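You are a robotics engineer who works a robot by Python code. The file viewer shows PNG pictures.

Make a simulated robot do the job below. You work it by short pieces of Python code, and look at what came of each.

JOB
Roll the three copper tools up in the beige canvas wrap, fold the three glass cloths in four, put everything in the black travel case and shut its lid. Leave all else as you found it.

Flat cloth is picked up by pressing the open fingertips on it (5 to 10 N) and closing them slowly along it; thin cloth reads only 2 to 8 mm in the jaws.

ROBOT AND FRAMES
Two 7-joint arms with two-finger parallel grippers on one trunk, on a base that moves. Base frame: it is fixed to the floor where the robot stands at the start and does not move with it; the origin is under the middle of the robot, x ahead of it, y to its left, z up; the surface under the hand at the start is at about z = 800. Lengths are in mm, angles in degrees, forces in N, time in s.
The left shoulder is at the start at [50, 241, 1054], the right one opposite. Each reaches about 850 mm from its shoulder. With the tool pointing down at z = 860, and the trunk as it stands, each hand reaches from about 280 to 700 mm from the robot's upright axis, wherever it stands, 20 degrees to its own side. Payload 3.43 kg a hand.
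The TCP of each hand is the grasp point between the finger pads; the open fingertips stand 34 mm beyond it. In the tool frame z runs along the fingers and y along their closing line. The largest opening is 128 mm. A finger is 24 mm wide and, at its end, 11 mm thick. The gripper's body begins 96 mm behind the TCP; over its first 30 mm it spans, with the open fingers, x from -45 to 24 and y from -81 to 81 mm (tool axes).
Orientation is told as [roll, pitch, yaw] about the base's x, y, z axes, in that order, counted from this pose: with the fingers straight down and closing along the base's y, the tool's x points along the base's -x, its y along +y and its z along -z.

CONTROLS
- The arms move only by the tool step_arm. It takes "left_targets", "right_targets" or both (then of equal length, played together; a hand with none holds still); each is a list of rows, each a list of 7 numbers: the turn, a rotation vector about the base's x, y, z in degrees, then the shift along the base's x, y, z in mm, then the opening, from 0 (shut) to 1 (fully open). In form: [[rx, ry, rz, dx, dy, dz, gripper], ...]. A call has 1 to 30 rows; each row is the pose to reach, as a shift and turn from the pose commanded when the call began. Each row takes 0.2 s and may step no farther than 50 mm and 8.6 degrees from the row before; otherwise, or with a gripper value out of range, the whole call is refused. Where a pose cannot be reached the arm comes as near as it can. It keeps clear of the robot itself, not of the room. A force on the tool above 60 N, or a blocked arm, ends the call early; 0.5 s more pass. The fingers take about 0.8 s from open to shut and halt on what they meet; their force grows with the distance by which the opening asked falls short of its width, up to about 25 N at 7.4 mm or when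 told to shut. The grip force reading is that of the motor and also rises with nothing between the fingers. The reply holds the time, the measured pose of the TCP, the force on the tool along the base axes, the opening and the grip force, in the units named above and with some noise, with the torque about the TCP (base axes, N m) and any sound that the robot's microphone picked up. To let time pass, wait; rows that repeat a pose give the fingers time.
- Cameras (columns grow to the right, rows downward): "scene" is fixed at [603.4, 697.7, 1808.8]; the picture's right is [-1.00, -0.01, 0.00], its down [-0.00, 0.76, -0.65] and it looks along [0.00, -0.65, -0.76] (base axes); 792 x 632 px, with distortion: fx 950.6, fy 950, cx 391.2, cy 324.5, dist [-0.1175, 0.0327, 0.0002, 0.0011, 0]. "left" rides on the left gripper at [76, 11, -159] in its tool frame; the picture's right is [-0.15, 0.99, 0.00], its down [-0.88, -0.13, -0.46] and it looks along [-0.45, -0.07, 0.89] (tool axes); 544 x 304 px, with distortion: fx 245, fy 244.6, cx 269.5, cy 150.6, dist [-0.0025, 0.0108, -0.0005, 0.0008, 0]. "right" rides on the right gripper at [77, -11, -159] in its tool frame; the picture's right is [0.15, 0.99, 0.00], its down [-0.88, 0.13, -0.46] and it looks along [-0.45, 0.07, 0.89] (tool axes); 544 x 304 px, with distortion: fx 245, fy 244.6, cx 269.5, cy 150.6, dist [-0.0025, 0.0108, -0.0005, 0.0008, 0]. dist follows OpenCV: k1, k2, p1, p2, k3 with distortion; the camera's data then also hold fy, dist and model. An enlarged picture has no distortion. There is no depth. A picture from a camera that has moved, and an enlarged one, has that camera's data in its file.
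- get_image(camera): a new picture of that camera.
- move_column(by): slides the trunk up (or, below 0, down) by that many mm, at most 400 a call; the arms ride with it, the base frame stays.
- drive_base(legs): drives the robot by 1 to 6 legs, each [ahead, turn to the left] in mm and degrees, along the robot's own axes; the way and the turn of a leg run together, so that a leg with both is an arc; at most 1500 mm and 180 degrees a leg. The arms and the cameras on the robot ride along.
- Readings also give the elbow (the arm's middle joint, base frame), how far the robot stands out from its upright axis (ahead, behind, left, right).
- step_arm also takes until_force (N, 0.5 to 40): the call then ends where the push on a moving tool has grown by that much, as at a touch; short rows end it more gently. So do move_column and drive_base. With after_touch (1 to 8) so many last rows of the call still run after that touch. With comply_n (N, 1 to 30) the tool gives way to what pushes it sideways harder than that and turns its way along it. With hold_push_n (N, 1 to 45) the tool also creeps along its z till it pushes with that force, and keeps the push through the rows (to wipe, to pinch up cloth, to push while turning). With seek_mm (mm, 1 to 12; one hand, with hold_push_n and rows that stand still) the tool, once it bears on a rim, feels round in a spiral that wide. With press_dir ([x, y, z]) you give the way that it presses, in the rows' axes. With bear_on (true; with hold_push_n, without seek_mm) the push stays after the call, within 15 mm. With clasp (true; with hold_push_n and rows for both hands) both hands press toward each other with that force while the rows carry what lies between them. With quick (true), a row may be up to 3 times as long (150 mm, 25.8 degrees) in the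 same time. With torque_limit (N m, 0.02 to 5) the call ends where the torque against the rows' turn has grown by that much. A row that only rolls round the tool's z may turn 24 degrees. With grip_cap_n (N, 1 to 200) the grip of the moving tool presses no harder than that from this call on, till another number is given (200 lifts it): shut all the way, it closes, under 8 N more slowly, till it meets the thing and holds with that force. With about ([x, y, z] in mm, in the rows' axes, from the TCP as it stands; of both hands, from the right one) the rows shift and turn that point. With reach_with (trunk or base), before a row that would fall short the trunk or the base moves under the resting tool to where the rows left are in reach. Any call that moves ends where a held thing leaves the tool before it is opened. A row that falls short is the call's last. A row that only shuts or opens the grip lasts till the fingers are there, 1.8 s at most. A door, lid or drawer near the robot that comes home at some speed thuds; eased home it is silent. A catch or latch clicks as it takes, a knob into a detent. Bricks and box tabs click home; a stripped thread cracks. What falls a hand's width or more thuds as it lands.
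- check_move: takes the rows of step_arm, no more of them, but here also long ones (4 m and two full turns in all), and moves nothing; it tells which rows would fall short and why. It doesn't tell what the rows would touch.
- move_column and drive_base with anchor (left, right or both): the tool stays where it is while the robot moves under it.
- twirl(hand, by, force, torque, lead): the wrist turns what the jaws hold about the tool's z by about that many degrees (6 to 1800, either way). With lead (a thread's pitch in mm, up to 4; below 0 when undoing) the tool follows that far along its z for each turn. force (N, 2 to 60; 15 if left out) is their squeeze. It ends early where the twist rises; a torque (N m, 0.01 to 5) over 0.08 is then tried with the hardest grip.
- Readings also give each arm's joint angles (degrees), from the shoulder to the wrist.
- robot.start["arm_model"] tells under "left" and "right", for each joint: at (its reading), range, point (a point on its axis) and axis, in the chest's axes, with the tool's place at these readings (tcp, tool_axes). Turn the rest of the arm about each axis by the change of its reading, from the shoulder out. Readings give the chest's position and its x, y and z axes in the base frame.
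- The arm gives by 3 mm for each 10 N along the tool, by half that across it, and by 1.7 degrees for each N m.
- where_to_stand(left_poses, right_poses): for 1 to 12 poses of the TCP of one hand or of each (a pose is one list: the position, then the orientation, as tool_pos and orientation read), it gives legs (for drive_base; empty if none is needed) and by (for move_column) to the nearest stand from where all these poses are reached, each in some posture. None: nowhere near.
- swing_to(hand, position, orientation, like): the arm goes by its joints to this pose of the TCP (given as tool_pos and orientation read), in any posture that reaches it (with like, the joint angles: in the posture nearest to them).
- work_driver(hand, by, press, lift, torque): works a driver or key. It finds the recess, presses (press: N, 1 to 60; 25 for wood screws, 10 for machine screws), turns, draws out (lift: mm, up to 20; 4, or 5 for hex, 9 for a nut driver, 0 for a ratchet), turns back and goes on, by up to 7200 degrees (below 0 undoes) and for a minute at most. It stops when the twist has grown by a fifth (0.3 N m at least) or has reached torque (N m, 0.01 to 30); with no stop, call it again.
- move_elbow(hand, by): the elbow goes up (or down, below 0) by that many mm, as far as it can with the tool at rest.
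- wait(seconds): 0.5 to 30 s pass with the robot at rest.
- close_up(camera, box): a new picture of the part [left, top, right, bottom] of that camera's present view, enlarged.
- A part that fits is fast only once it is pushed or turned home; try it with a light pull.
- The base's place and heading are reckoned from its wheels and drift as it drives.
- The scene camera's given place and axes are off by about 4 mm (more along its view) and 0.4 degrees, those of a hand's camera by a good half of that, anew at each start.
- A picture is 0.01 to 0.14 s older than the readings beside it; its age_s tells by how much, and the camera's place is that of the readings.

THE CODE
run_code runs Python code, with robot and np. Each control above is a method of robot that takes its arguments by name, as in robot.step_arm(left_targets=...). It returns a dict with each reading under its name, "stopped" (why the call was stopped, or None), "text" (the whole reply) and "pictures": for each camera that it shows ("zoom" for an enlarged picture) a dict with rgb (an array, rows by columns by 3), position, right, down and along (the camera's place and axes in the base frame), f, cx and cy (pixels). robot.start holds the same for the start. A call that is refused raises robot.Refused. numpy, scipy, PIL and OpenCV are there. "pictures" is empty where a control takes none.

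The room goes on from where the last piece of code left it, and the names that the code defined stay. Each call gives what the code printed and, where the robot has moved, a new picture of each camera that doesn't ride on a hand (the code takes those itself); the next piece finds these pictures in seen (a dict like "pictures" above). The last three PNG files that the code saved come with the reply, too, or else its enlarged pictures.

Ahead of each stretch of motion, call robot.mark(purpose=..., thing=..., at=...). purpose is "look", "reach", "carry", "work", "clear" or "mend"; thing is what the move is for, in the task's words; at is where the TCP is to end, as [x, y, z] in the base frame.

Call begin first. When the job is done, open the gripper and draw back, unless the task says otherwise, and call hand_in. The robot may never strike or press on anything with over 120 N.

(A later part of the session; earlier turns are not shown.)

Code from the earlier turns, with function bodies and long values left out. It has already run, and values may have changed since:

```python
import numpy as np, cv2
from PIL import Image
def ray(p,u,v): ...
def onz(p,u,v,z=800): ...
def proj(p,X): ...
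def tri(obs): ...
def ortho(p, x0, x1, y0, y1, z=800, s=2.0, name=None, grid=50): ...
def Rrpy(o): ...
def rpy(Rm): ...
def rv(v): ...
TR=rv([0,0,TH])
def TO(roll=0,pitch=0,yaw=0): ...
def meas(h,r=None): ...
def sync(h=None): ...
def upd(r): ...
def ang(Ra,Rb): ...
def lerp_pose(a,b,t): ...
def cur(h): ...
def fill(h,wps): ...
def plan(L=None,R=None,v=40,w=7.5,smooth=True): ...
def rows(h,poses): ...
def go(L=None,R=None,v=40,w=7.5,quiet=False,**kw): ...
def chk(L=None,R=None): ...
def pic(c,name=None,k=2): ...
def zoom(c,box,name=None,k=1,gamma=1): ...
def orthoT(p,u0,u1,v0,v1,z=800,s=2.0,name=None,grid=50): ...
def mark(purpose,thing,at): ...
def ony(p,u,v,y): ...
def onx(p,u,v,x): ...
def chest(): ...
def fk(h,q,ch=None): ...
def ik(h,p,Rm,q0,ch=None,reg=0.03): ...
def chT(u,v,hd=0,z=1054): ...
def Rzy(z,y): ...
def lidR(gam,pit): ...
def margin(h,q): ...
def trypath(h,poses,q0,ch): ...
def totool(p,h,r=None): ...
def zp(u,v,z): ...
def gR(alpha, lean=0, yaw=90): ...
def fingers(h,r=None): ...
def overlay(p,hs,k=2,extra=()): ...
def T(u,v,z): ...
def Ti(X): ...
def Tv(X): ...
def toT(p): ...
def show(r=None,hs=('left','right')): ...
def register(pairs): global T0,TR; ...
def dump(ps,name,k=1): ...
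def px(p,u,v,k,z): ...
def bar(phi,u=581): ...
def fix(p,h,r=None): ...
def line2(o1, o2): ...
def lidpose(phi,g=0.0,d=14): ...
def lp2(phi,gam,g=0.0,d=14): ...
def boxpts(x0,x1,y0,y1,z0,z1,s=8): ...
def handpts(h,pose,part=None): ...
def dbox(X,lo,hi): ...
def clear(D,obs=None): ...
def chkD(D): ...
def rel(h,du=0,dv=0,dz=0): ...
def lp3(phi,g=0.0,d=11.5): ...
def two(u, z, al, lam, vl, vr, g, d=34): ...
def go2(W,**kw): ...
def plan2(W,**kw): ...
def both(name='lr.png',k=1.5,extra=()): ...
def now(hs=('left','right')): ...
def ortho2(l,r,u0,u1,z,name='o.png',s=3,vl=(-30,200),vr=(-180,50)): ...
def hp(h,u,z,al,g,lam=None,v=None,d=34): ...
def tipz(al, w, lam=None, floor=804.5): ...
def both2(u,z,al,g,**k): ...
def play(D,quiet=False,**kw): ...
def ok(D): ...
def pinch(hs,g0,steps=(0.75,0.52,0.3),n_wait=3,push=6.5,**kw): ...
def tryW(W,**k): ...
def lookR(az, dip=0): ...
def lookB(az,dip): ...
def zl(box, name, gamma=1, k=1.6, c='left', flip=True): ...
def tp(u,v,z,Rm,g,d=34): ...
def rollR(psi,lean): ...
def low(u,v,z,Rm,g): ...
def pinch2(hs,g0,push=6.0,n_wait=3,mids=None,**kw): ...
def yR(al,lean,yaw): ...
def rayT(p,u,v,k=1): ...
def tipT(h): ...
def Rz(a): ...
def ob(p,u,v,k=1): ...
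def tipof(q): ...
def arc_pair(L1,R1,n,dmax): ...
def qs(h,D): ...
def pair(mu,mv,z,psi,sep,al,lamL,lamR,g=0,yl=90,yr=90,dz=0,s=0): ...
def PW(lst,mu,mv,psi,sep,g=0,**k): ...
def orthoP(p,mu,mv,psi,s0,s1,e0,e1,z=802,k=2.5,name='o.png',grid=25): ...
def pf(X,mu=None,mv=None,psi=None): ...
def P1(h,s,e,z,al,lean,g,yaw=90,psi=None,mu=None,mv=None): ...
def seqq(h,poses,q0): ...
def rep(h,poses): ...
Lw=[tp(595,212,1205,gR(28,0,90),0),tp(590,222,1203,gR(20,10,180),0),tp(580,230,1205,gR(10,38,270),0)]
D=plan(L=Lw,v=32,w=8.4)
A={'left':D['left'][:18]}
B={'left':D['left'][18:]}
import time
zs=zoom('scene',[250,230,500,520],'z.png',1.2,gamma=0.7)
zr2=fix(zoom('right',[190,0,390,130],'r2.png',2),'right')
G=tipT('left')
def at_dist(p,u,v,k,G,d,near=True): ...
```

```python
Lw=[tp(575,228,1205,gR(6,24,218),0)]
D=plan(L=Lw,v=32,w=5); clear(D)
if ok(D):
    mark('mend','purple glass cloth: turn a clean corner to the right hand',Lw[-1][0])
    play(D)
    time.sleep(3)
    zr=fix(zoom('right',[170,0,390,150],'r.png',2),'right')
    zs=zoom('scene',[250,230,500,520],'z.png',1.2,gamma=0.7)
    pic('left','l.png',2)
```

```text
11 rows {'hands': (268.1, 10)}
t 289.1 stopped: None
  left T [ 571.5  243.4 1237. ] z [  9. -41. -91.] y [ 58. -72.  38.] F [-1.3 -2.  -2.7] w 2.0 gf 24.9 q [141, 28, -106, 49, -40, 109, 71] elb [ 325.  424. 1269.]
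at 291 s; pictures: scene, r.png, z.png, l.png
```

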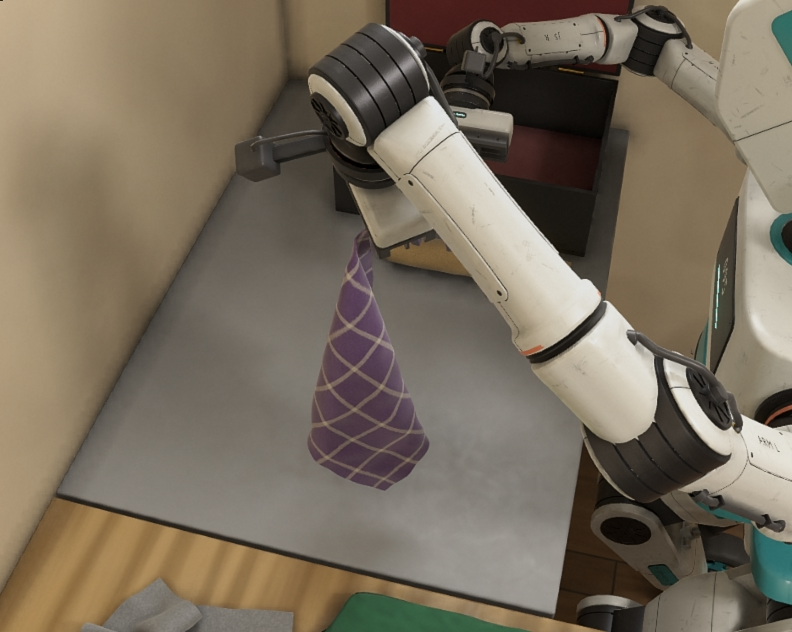

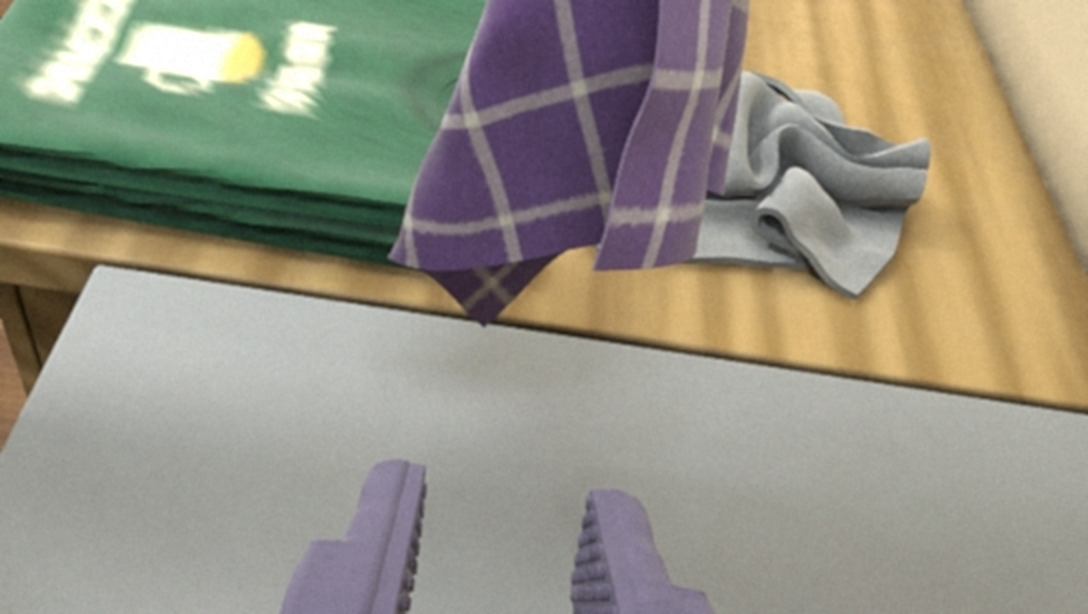

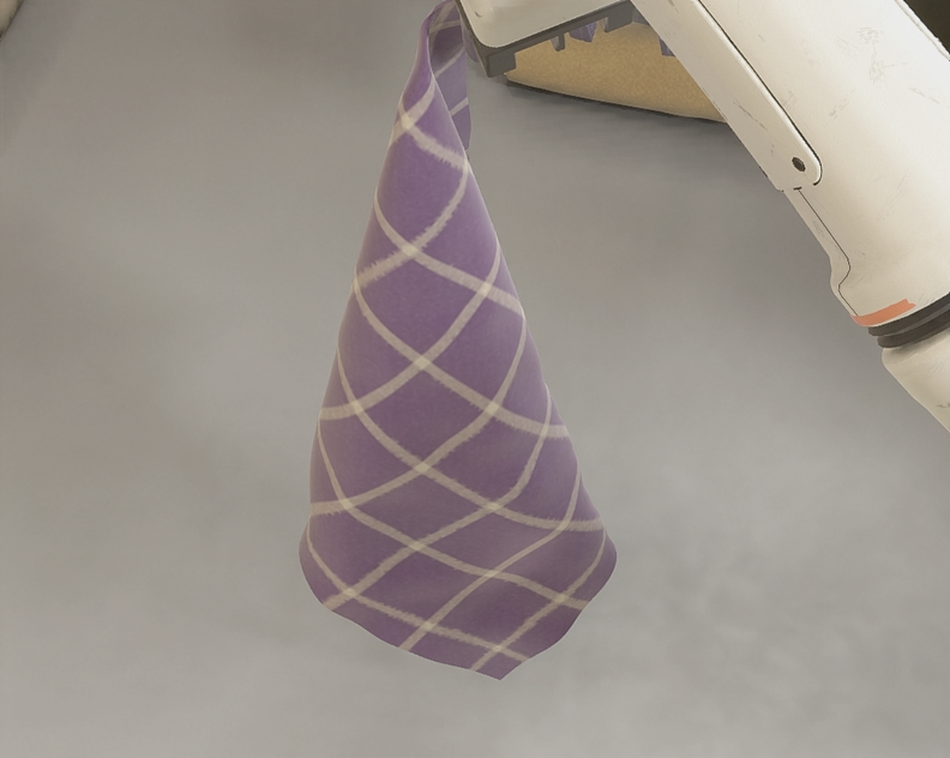

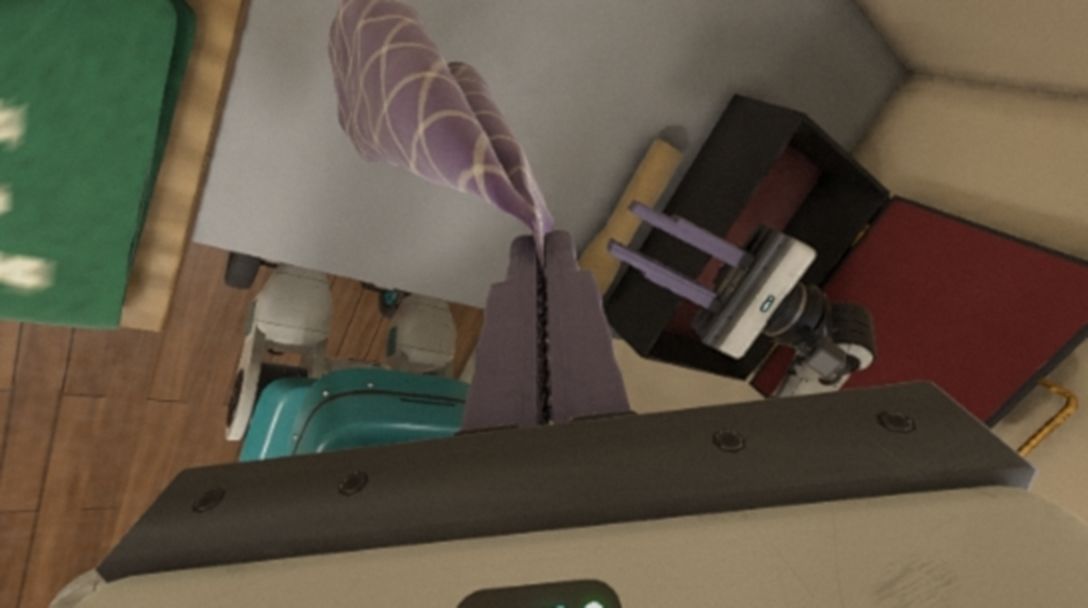

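```python
time.sleep(3)
zr=fix(zoom('right',[230,0,370,100],'r.png',2),'right')
G=tipT('left'); print(G)
```

```text
[ 574.6  229.4 1206.2]
at 291 s; pictures: r.png
```

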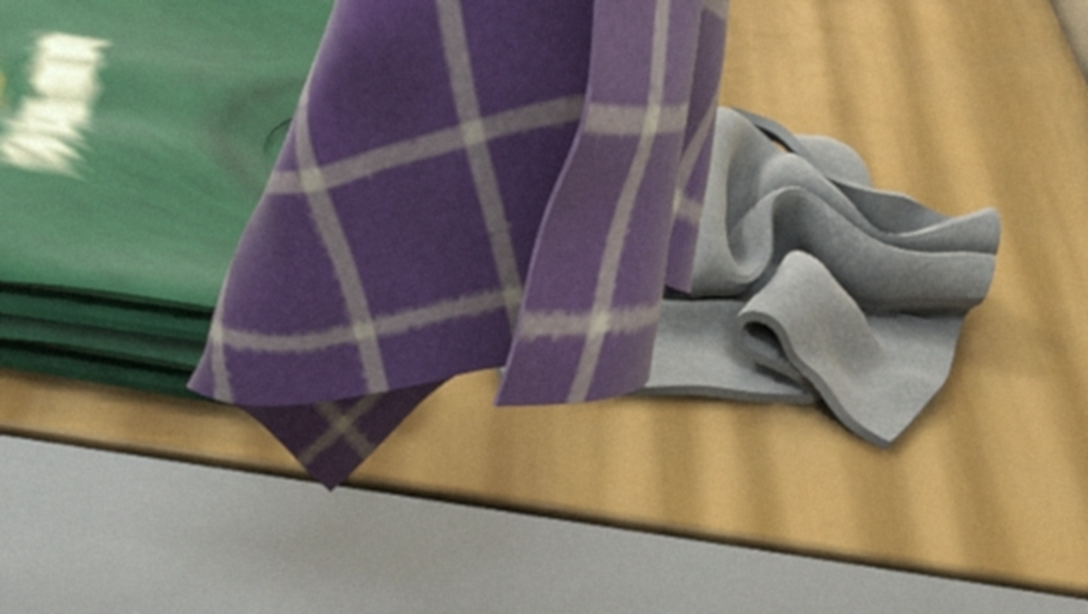

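```python
for d in (250,256,262): print(d,at_dist(zr,495,405,2,G,d))
C=at_dist(zr,495,405,2,G,256)[1]
def aimR(az,dip): return Rz(az)@gR(90-dip,0,180)
for az,dip,back in ((30,28,55),(35,30,55),(40,30,55)):
    Rm=aimR(az,dip); z=TR.T@Rm[:,2]
    Rw=[tp(*(C-z*back+[0,0,12]),Rm,0.25)]
    D=plan(R=Rw,v=30,w=7); clear(D); print(az,ok(D)); rep('right',Rw)
```

```text
250 [array([ 575.,   15., 1077.]), array([597., 183., 962.])]
256 [array([ 574.,    4., 1085.]), array([598., 194., 954.])]
262 [array([ 573.,   -6., 1092.]), array([600., 205., 947.])]
9 rows {'hands': (150.4, 8)}
30 True
   r [556. 170. 992.] 0.1 17 [99, 13, -84, 124, -140, 83, 84] [ 439. -236. 1105.]
8 rows {'hands': (146.7, 7)}
35 True
   r [559. 167. 993.] 0.1 19 [100, 17, -83, 123, -135, 76, 78] [ 433. -260. 1108.]
8 rows {'hands': (150.6, 7)}
40 True
   r [562. 163. 993.] 0.1 20 [100, 22, -84, 123, -133, 68, 72] [ 427. -284. 1107.]
at 291 s; pictures: scene
```

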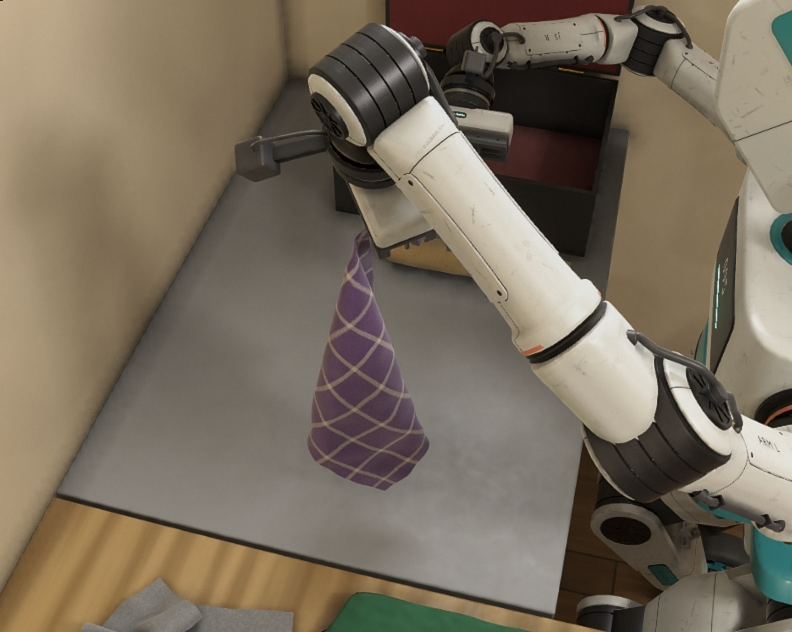

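```python
Rm=aimR(32,28); z=TR.T@Rm[:,2]
Rw=[tp(*(C-z*80+[0,-8,8]),Rm,0.22)]
D=plan(R=Rw,v=30,w=7)
if ok(D):
    mark('reach','purple glass cloth: the next corner',Rw[-1][0])
    play(D)
    zr1=zr
    zr=fix(zoom('right',[170,20,390,150],'r.png',2),'right')
    zs=zoom('scene',[250,230,500,520],'z.png',1.2,gamma=0.7)
```

```text
t 293.4 stopped: None
  right T [ 512.4  132.7 1015.3] z [ 75.  47. -46.] y [ 53. -85.   0.] F [ 0.3  3.9 -0.4] w 29.1 gf 0.2 q [111, 18, -91, 130, -135, 75, 92] elb [ 417. -264. 1161.]
at 294 s; pictures: scene, r.png, z.png
```

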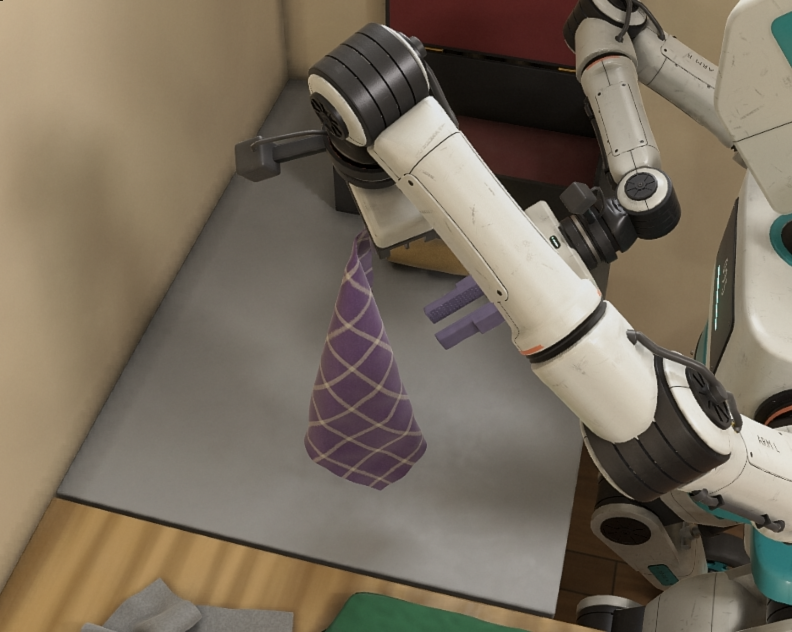

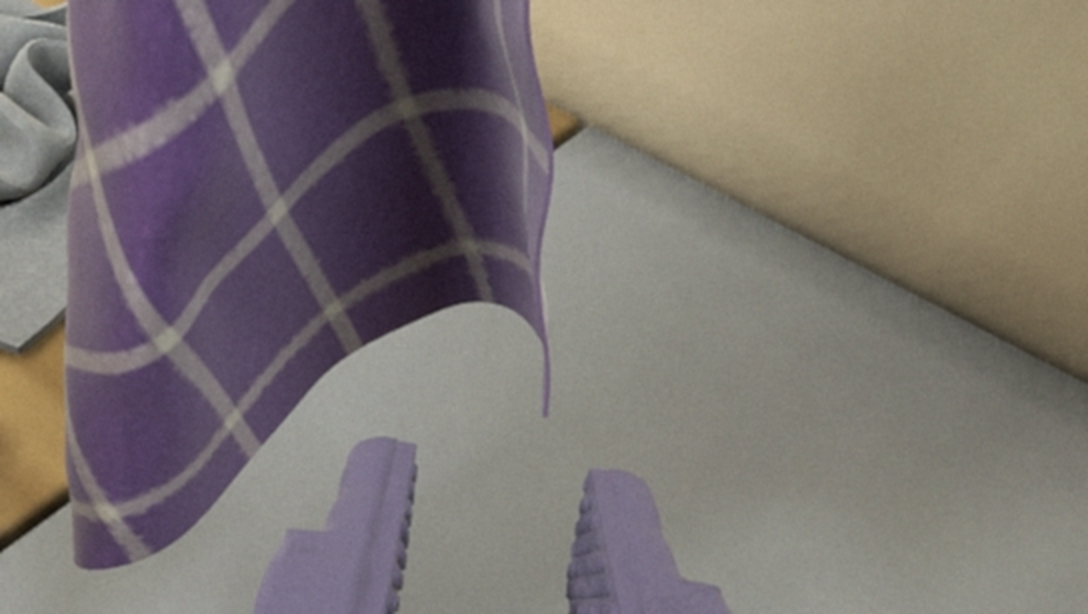

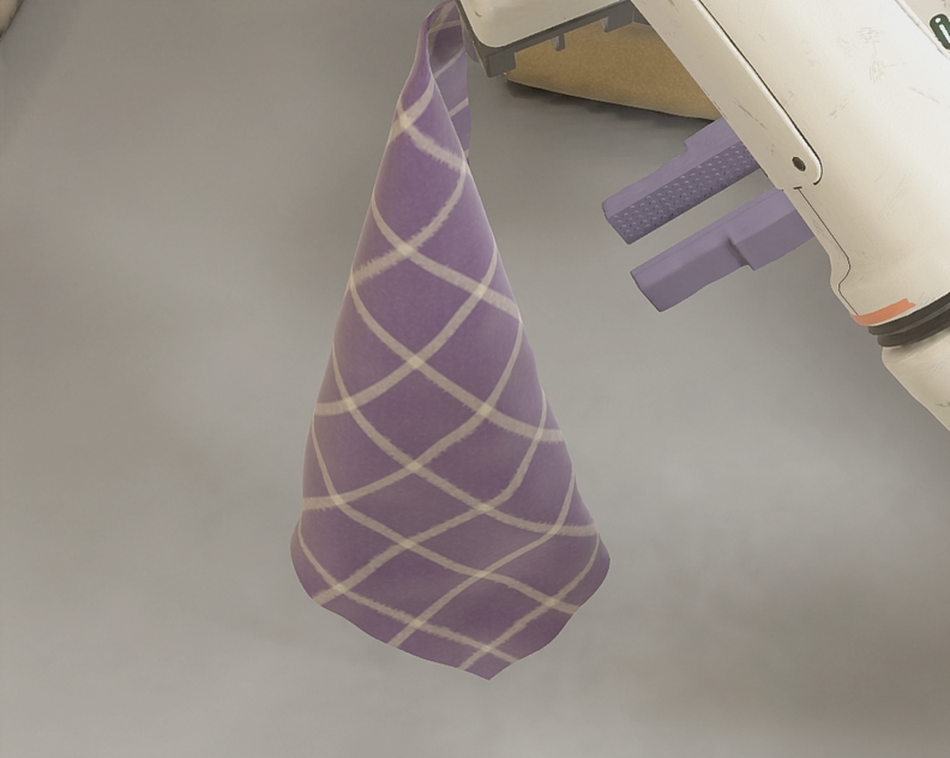

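```python
time.sleep(2)
zr=fix(zoom('right',[170,20,390,150],'r.png',2),'right')
X,e=tri([ob(zr,545,417,2),ob(zr1,495,405,2)]); print(X,e,np.linalg.norm(X-G))
Y,e=tri([ob(zr,543,340,2),ob(zr1,577,402,2)]); print(Y,e)
Y,e=tri([ob(zr,537,278,2),ob(zr1,517,325,2)]); print(Y,e)
Y,e=tri([ob(zr,550,172,2),ob(zr1,581,118,2)]); print(Y,e)
```

```text
[594.6 167.8 971.4] [0.6, 0.6] 243.5545980930426
[615.5 182.4 968.2] [2.2, 2.2]
[599.6 178.3 992.1] [7.1, 7.1]
[ 599.4  181.4 1026.2] [0.7, 0.7]
at 294 s; pictures: r.png
```

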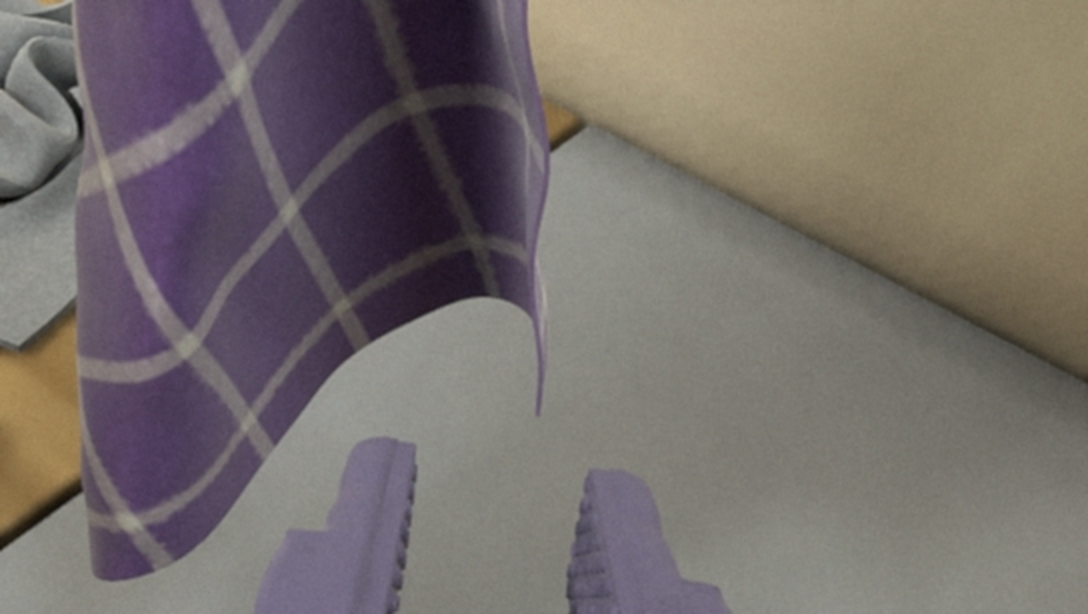

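```python
Rm=aimR(34,22); Rt=TR.T@Rm; X=np.array([594.3,168.6,971.4])
tgt=X+Rt[:,2]*21+Rt[:,0]*12
Rw=[tp(*(tgt-Rt[:,2]*40),Rm,0.2),tp(*tgt,Rm,0.2)]
D=plan(R=Rw,v=16); clear(D)
if ok(D):
    mark('reach','purple glass cloth: the next corner',Rw[-1][0])
    play(D)
    zoom('right',[170,20,390,150],'/tmp/r0.png',1.5)
    p0=cur('right')
    go(R=[(p0[0],p0[1],g) for g in (0.1,0,0,0)])
    zoom('right',[170,20,390,150],'/tmp/r1.png',1.5)
    dump([np.array(Image.open('/tmp/r0.png')),np.array(Image.open('/tmp/r1.png'))],'r.png')
    print(np.linalg.norm(tipT('left')-tipT('right')))
```

```text
6 rows {'hands': (134.2, 5)}
t 295.9 stopped: None
  right T [588.2 164.  987.7] z [ 77.  52. -37.] y [ 56. -83.   0.] F [-1.1  3.6 -1.2] w 26.0 gf 0.0 q [103, 16, -98, 117, -151, 63, 89] elb [ 432. -255. 1118.]
t 297.2 stopped: None
  right T [588.4 164.  987.7] z [ 77.  52. -37.] y [ 56. -83.   0.] F [-1.2  3.5 -1.4] w 2.0 gf 24.5 q [103, 16, -98, 117, -151, 63, 89] elb [ 432. -255. 1118.]
239.06389284709388
at 297 s; pictures: scene, r0.png, r1.png, r.png
```

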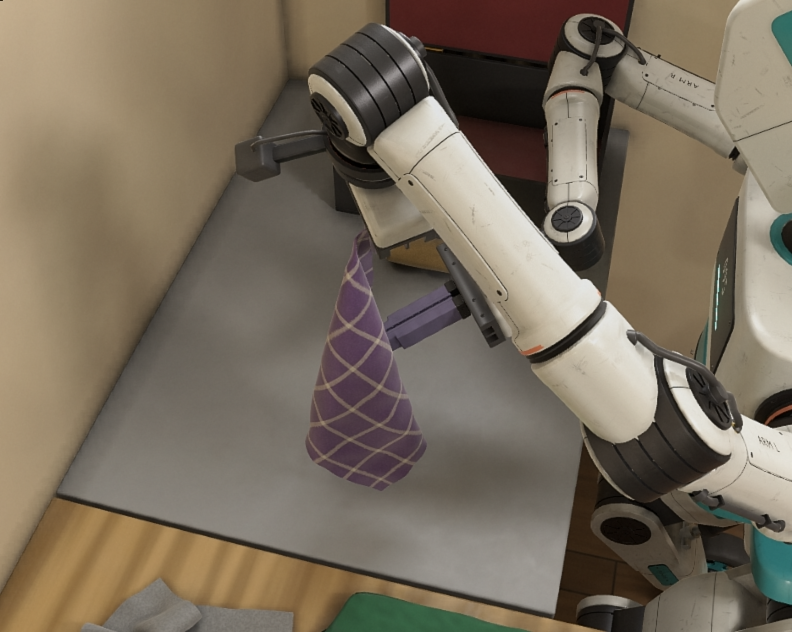

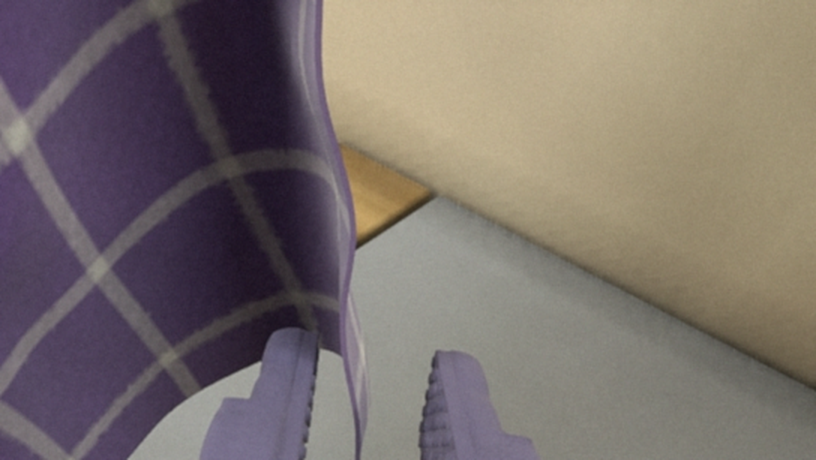

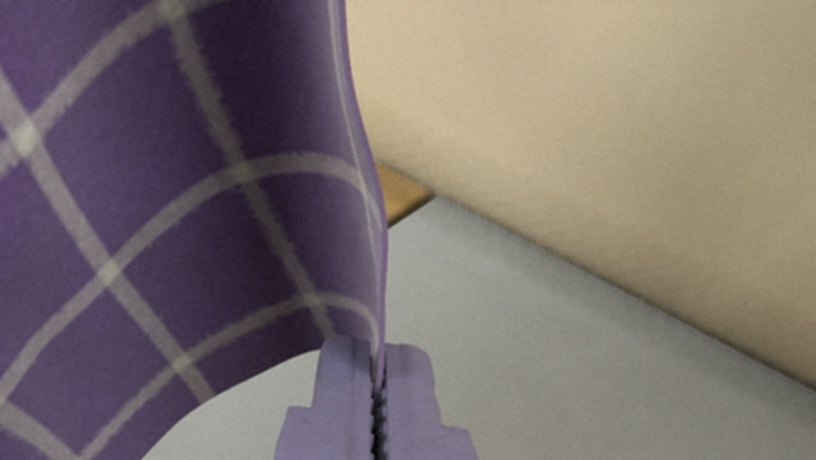

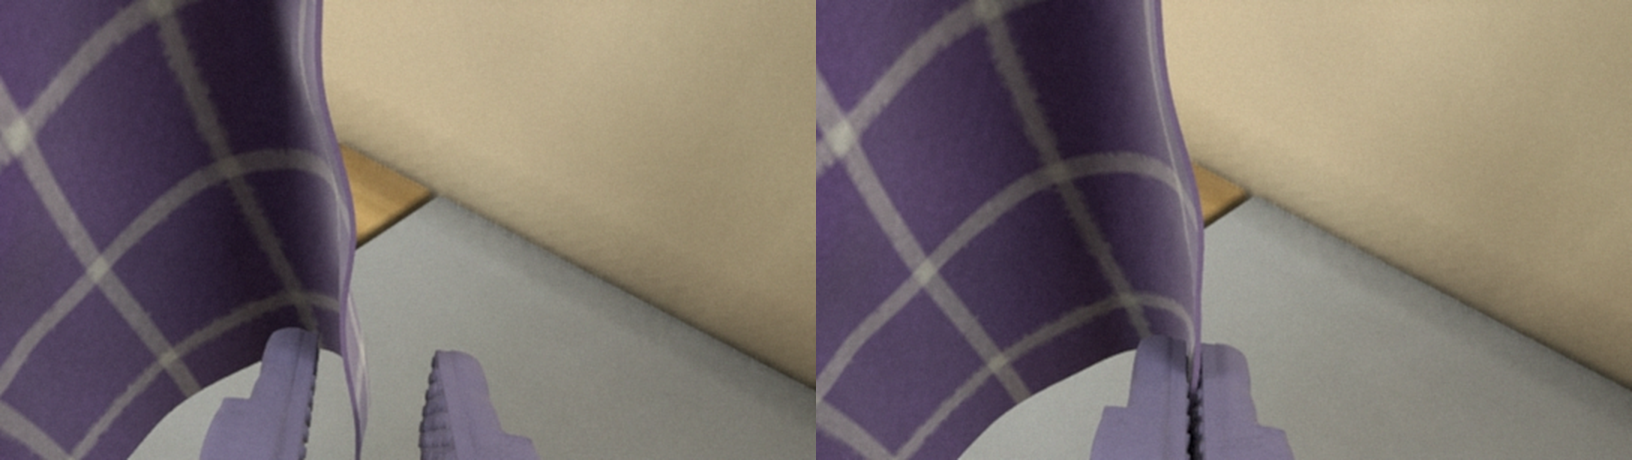

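```python
PSI=88; MU,MV=680,110
L1,R1=pair(MU,MV,1100,PSI,240,25,42,5,yl=-90,yr=-90)
n=int(max(ang(cur('left')[1],L1[1]),ang(cur('right')[1],R1[1]))/6.5)+1
D=arc_pair(L1,R1,n,12); clear(D)
if ok(D):
    mark('work','purple glass cloth: spread it',L1[0])
    play(D)
    time.sleep(2)
    both('lr.png')
    zs=zoom('scene',[200,100,550,420],'z.png',1.2,gamma=0.7)
```

```text
12 rows {'hands': (133.2, 0)}
   ! left off by 3.2 [-2.1 -2.1  1.2] 1.3 deg
   ! right off by 4.1 [-1.6  3.8 -0.4] 1.4 deg
t 300.4 stopped: None
  left T [ 672.2  251.  1124.1] z [ 29. -70. -66.] y [90. -3. 43.] F [ 0.8 -9.7  0. ] w 2.0 gf 25.0 q [128, 45, -111, 68, -33, 71, 98] elb [ 330.  502. 1190.]
  right T [ 659.8   -8.6 1130.3] z [ 42.   9. -90.] y [91. -2. 42.] F [ 1.   9.2 -2.2] w 2.0 gf 25.0 q [129, 14, -98, 64, -72, 88, -40] elb [ 376. -244. 1243.]
at 302 s; pictures: scene, lr.png, z.png
```

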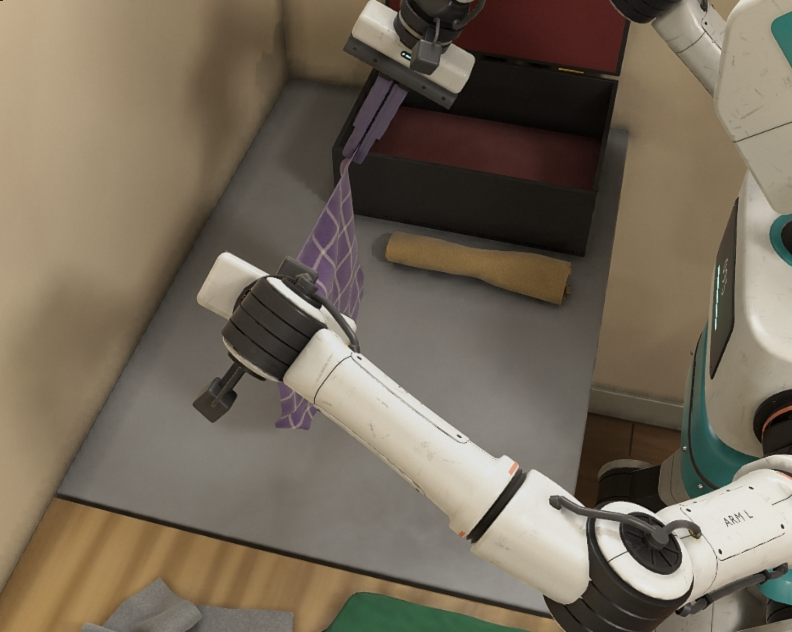

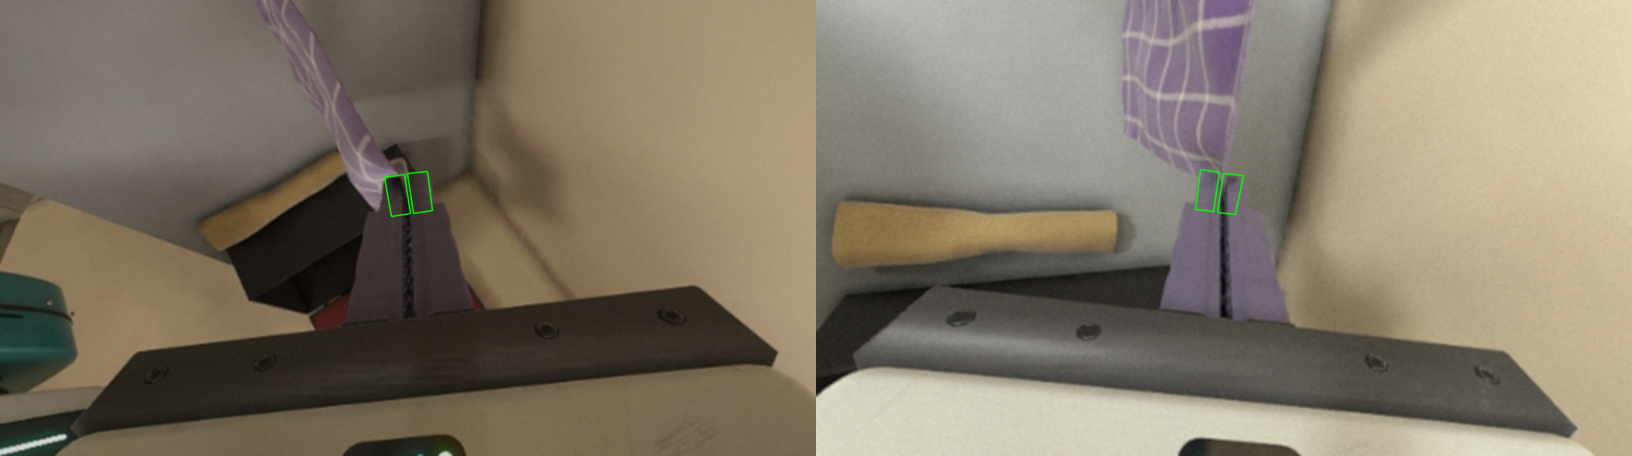

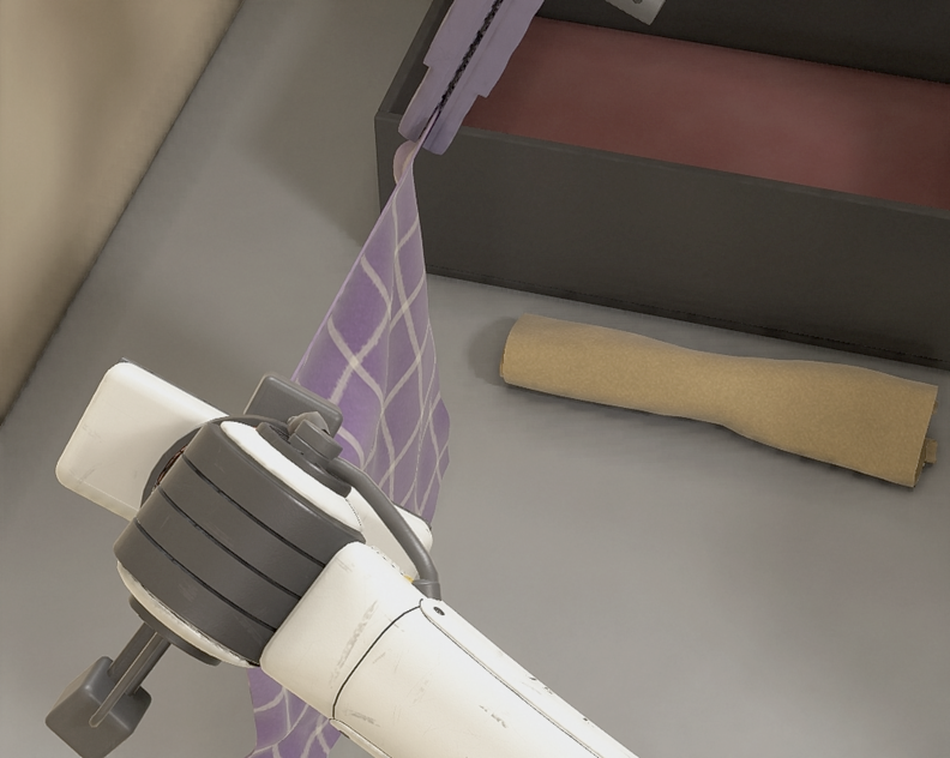

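```python
SEP=226; KW=dict(yl=-90,yr=-90)
lst=[(22,1085,27,42,5),(0,1045,27,42,5),(-62,980,25,42,5),(-130,912,20,42,5),(-195,858,14,42,5),(-245,828,10,42,5)]
W=PW(lst,MU,MV,PSI,SEP,**KW)
D,o=tryW(W,v=[16,25,30,30,28,22]); clear(D); print(o,tipof(W[-1][0]),tipof(W[-1][1]))
if o:
    mark('work','purple glass cloth: lay it flat',W[-1][0][0])
    play(D)
    l,r=both('lr.png')
    zs=zoom('scene',[250,250,580,514],'z.png',1.2,gamma=0.7)
    orthoP(zs,MU,MV,PSI,-290,60,-200,200,name='o.png',k=2.4)
```

```text
17 rows {'hands': (205.2, 1), 'lf-table': (18.2, 16), 'rf-table': (25.1, 16)}
True [439.1 231.5 828. ] [431.2   5.6 828. ]
t 305.9 stopped: None
  left T [435.1 255.4 853.8] z [ 11. -68. -73.] y [98. -3. 18.] F [ 1.6 -3.7  0.5] w 2.0 gf 25.2 q [121, 87, -128, 130, -61, 51, 114] elb [ 178.  605. 1060.]
  right T [425.1   3.1 861.3] z [ 18.   9. -98.] y [98. -3. 18.] F [0.7 4.2 0.3] w 2.0 gf 25.0 q [120, 25, -109, 129, -83, 66, 11] elb [ 390. -303. 1190.]
at 306 s; pictures: scene, lr.png, z.png, o.png
```

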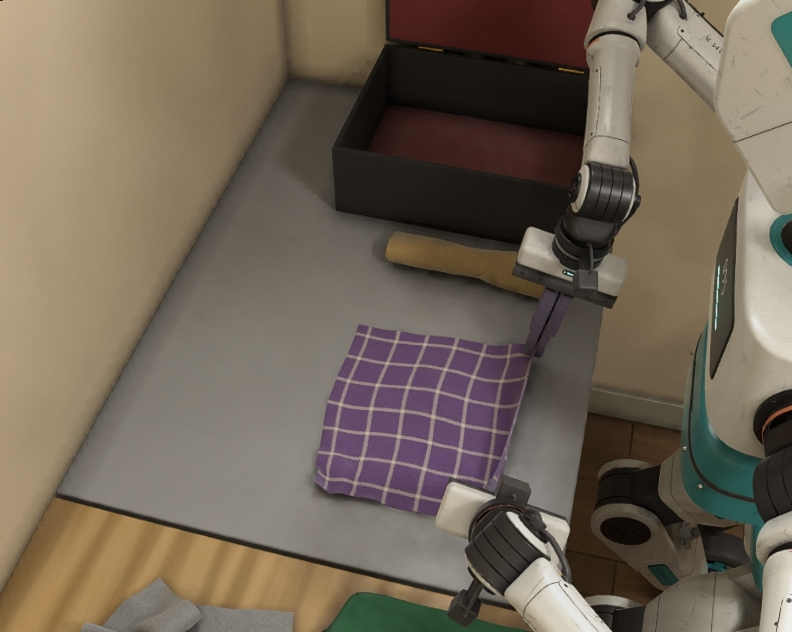

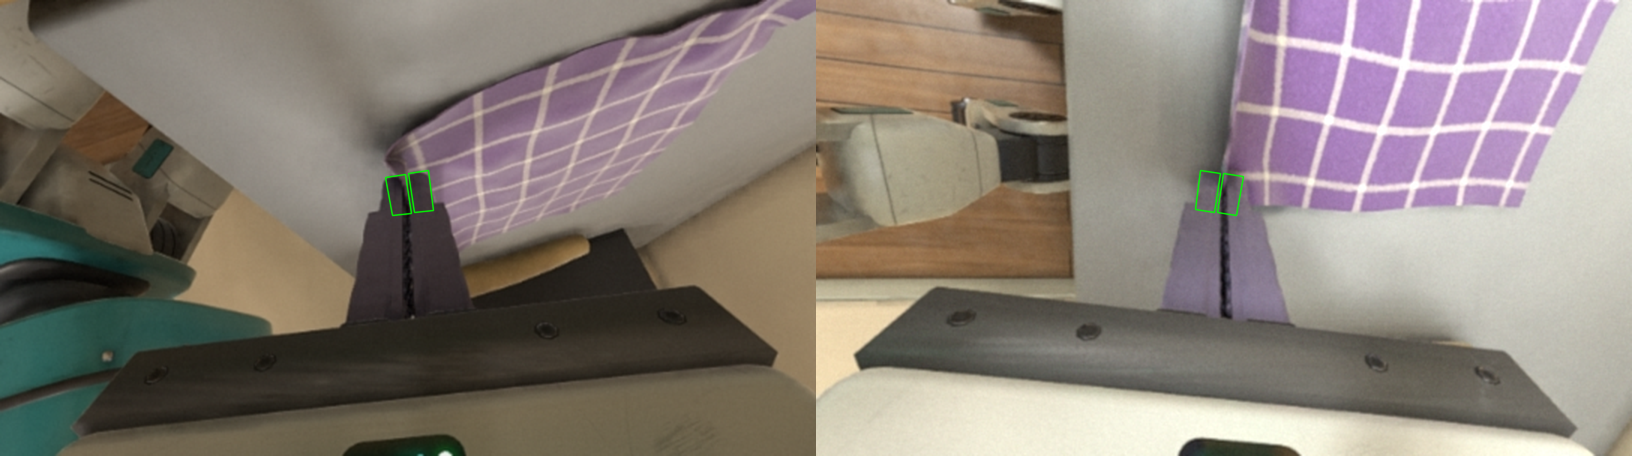

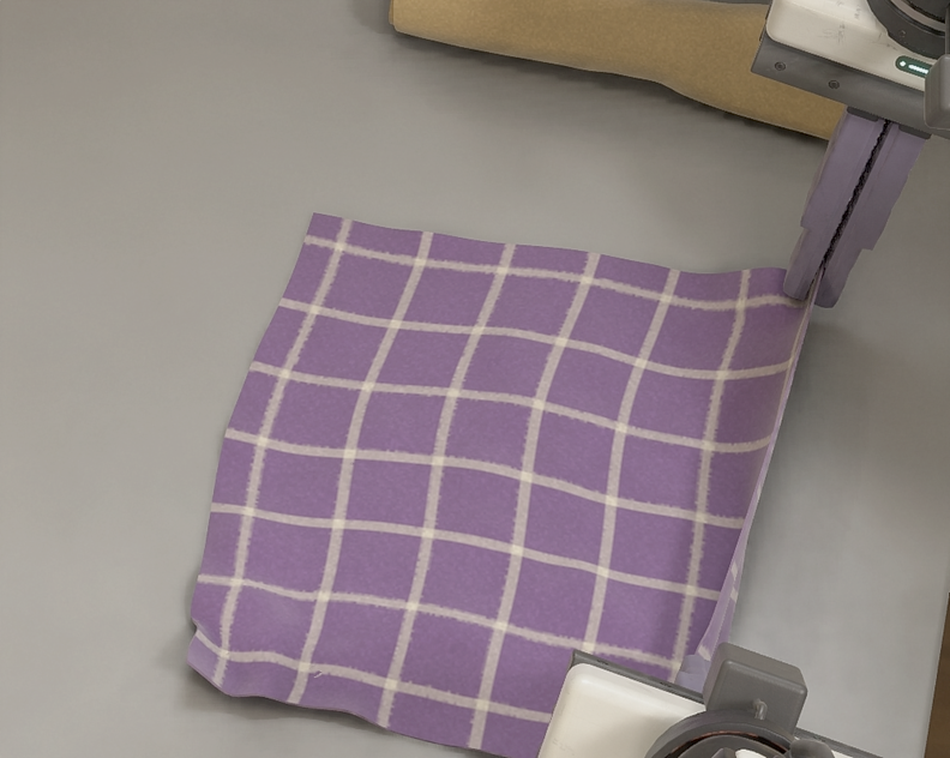

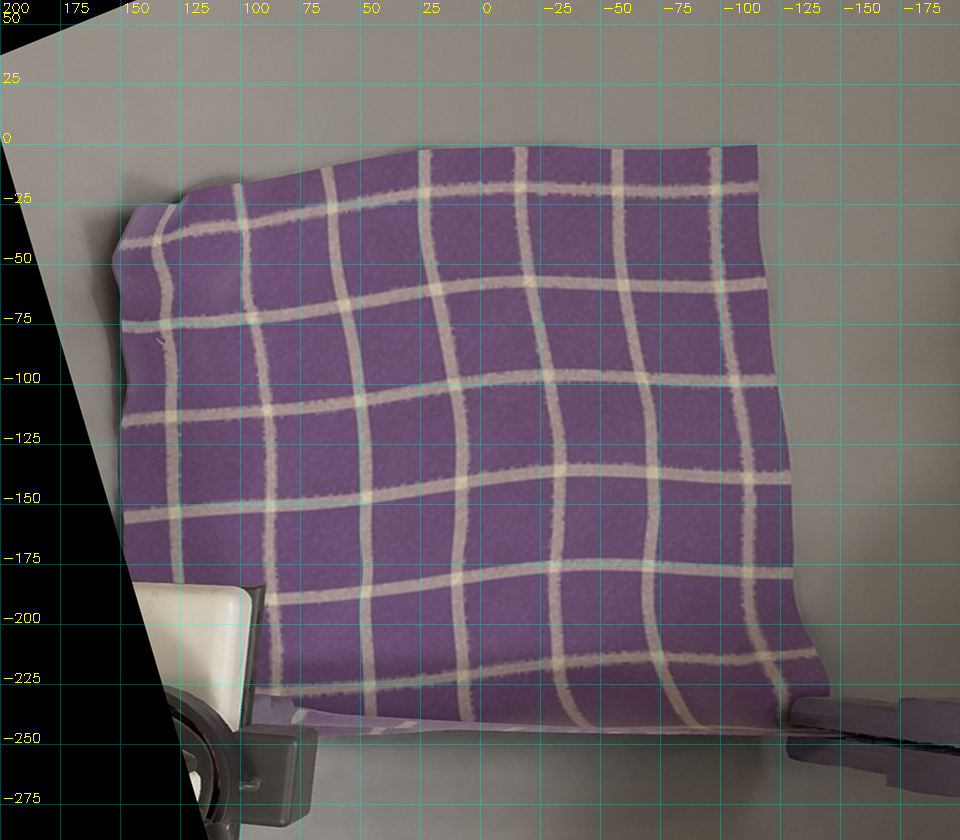

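```python
def foldW(lst,lamL,lamR,yl,yr,g=0):
    # rows: (sL,eL,zL,sR,eR,zR,al)
    return [(P1('left',a,b,c,al,lamL,g,yl),P1('right',d,e,f,al,-lamR,g,yr)) for a,b,c,d,e,f,al in lst]
lst=[(-225,114,858,-222,-112,858,8),(-185,116,884,-178,-110,884,4),(-135,118,893,-125,-108,893,0),(-85,120,876,-72,-106,874,-5),(-50,122,845,-36,-104,842,-10),(-34,123,819,-19,-103,813,-13)]
W=foldW(lst,42,5,-90,-90)
D,o=tryW(W,v=[25,28,28,28,24,14]); clear(D); print(o)
if o:
    mark('work','purple glass cloth: first fold',W[-1][0][0])
    play(D)
    l,r=both('lr.png')
    zs=zoom('scene',[250,250,580,514],'z.png',1.2,gamma=0.7)
```

```text
16 rows {'hands': (205.2, 6), 'lf-table': (8.7, 15), 'rf-table': (9.5, 15)}
True
t 309.7 stopped: None
  left T [656.4 257.7 845. ] z [-18. -67. -72.] y [ 98.  -3. -22.] F [-0.5 -4.3  0. ] w 2.0 gf 24.5 q [95, 35, -113, 48, -30, 84, 98] elb [ 407.  456. 1070.]
  right T [664.7   4.8 845.9] z [-22.  11. -97.] y [ 97.  -3. -23.] F [0.1 3.5 0.8] w 2.0 gf 25.2 q [96, -4, -105, 26, -62, 96, -58] elb [ 444. -147. 1078.]
at 310 s; pictures: scene, lr.png, z.png
```

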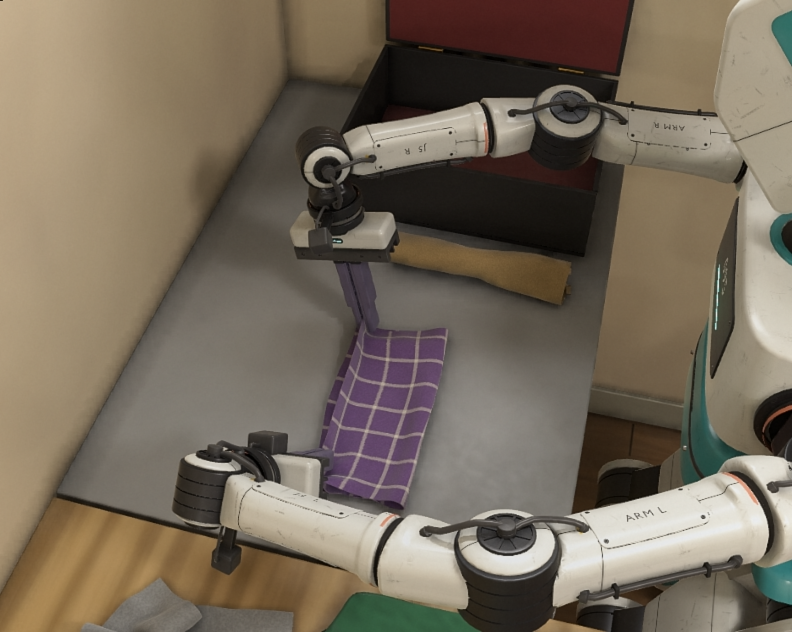

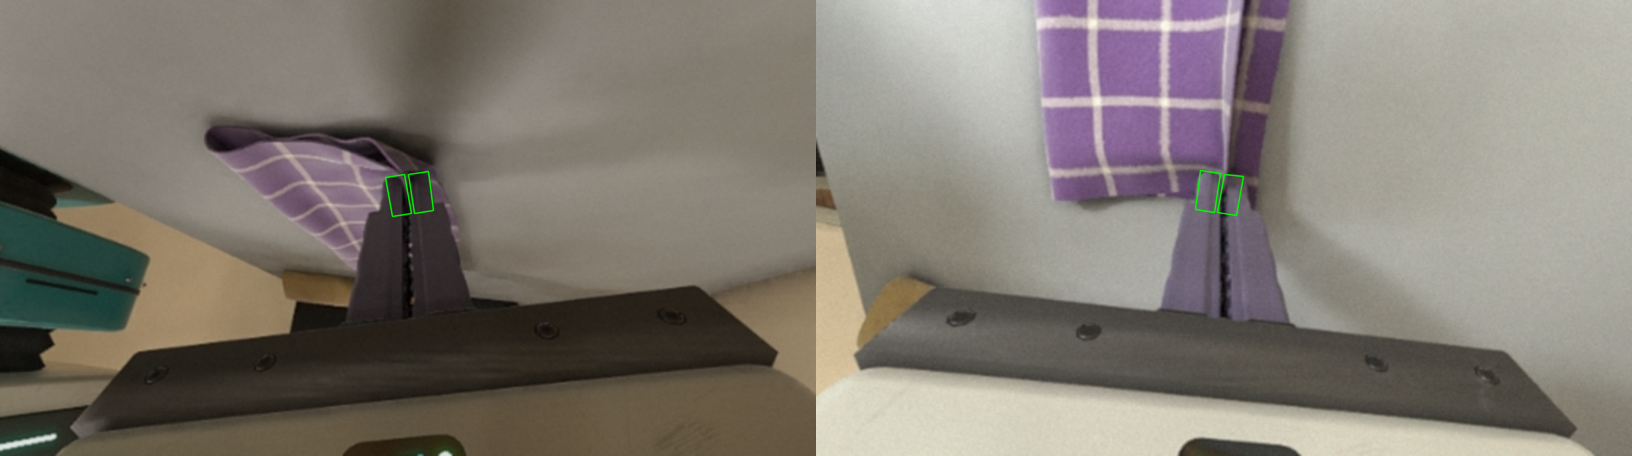

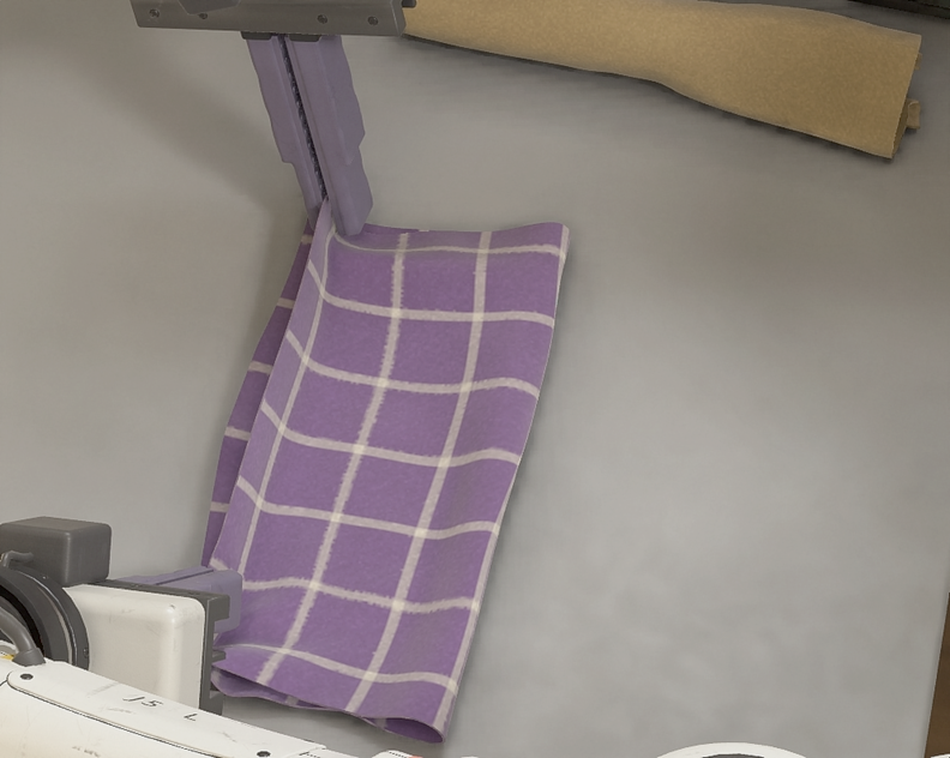

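```python
a=W[-1]
def back(q,d,g,dz=0): return (q[0]-q[1][:,2]*d+np.array([0,0,dz]),q[1],g)
Lw=[back(a[0],0,0.1),back(a[0],0,0.17,1),back(a[0],0,0.17,1),back(a[0],32,0.17,8),tp(630,170,900,gR(-4,22,225),0.22),tp(612,25,870,gR(0,0,180),0.28)]
Rw=[back(a[1],0,0.1),back(a[1],0,0.17,1),back(a[1],0,0.17,1),back(a[1],36,0.17,2),tp(560,-90,920,gR(0,-5,-90),0.22),tp(440,-170,990,gR(0,0,-90),0.28)]
D=plan(Lw,Rw,v=[20,20,20,18,40,40],w=8); clear(D)
if ok(D):
    mark('clear','purple glass cloth',Lw[-1][0])
    play(D)
    l=fix(pic('left','l.png',2),'left')
    zs=zoom('scene',[280,290,500,514],'z.png',1.2,gamma=0.7)
    orthoT(l,500,720,-60,280,804,2.6,'o.png',25)
```

```text
20 rows {'hands': (143.5, 19), 'lf-table': (7.3, 2), 'rf-table': (8.1, 2)}
t 314.8 stopped: None
  left T [611.   26.4 905. ] z [  -1.   -1. -100.] y [   0. -100.    1.] F [ 0.2 -0.7  0.5] w 37.0 gf 0.1 q [112, -2, -111, 59, -60, 84, 56] elb [ 430.  266. 1162.]
  right T [ 440.  -170.5 1024.4] z [   0.    1. -100.] y [100.   0.   0.] F [ 1.1  0.7 -0.7] w 37.0 gf 0.0 q [133, 53, -101, 114, -56, 101, -29] elb [ 286. -421. 1190.]
at 315 s; pictures: scene, l.png, z.png, o.png
```

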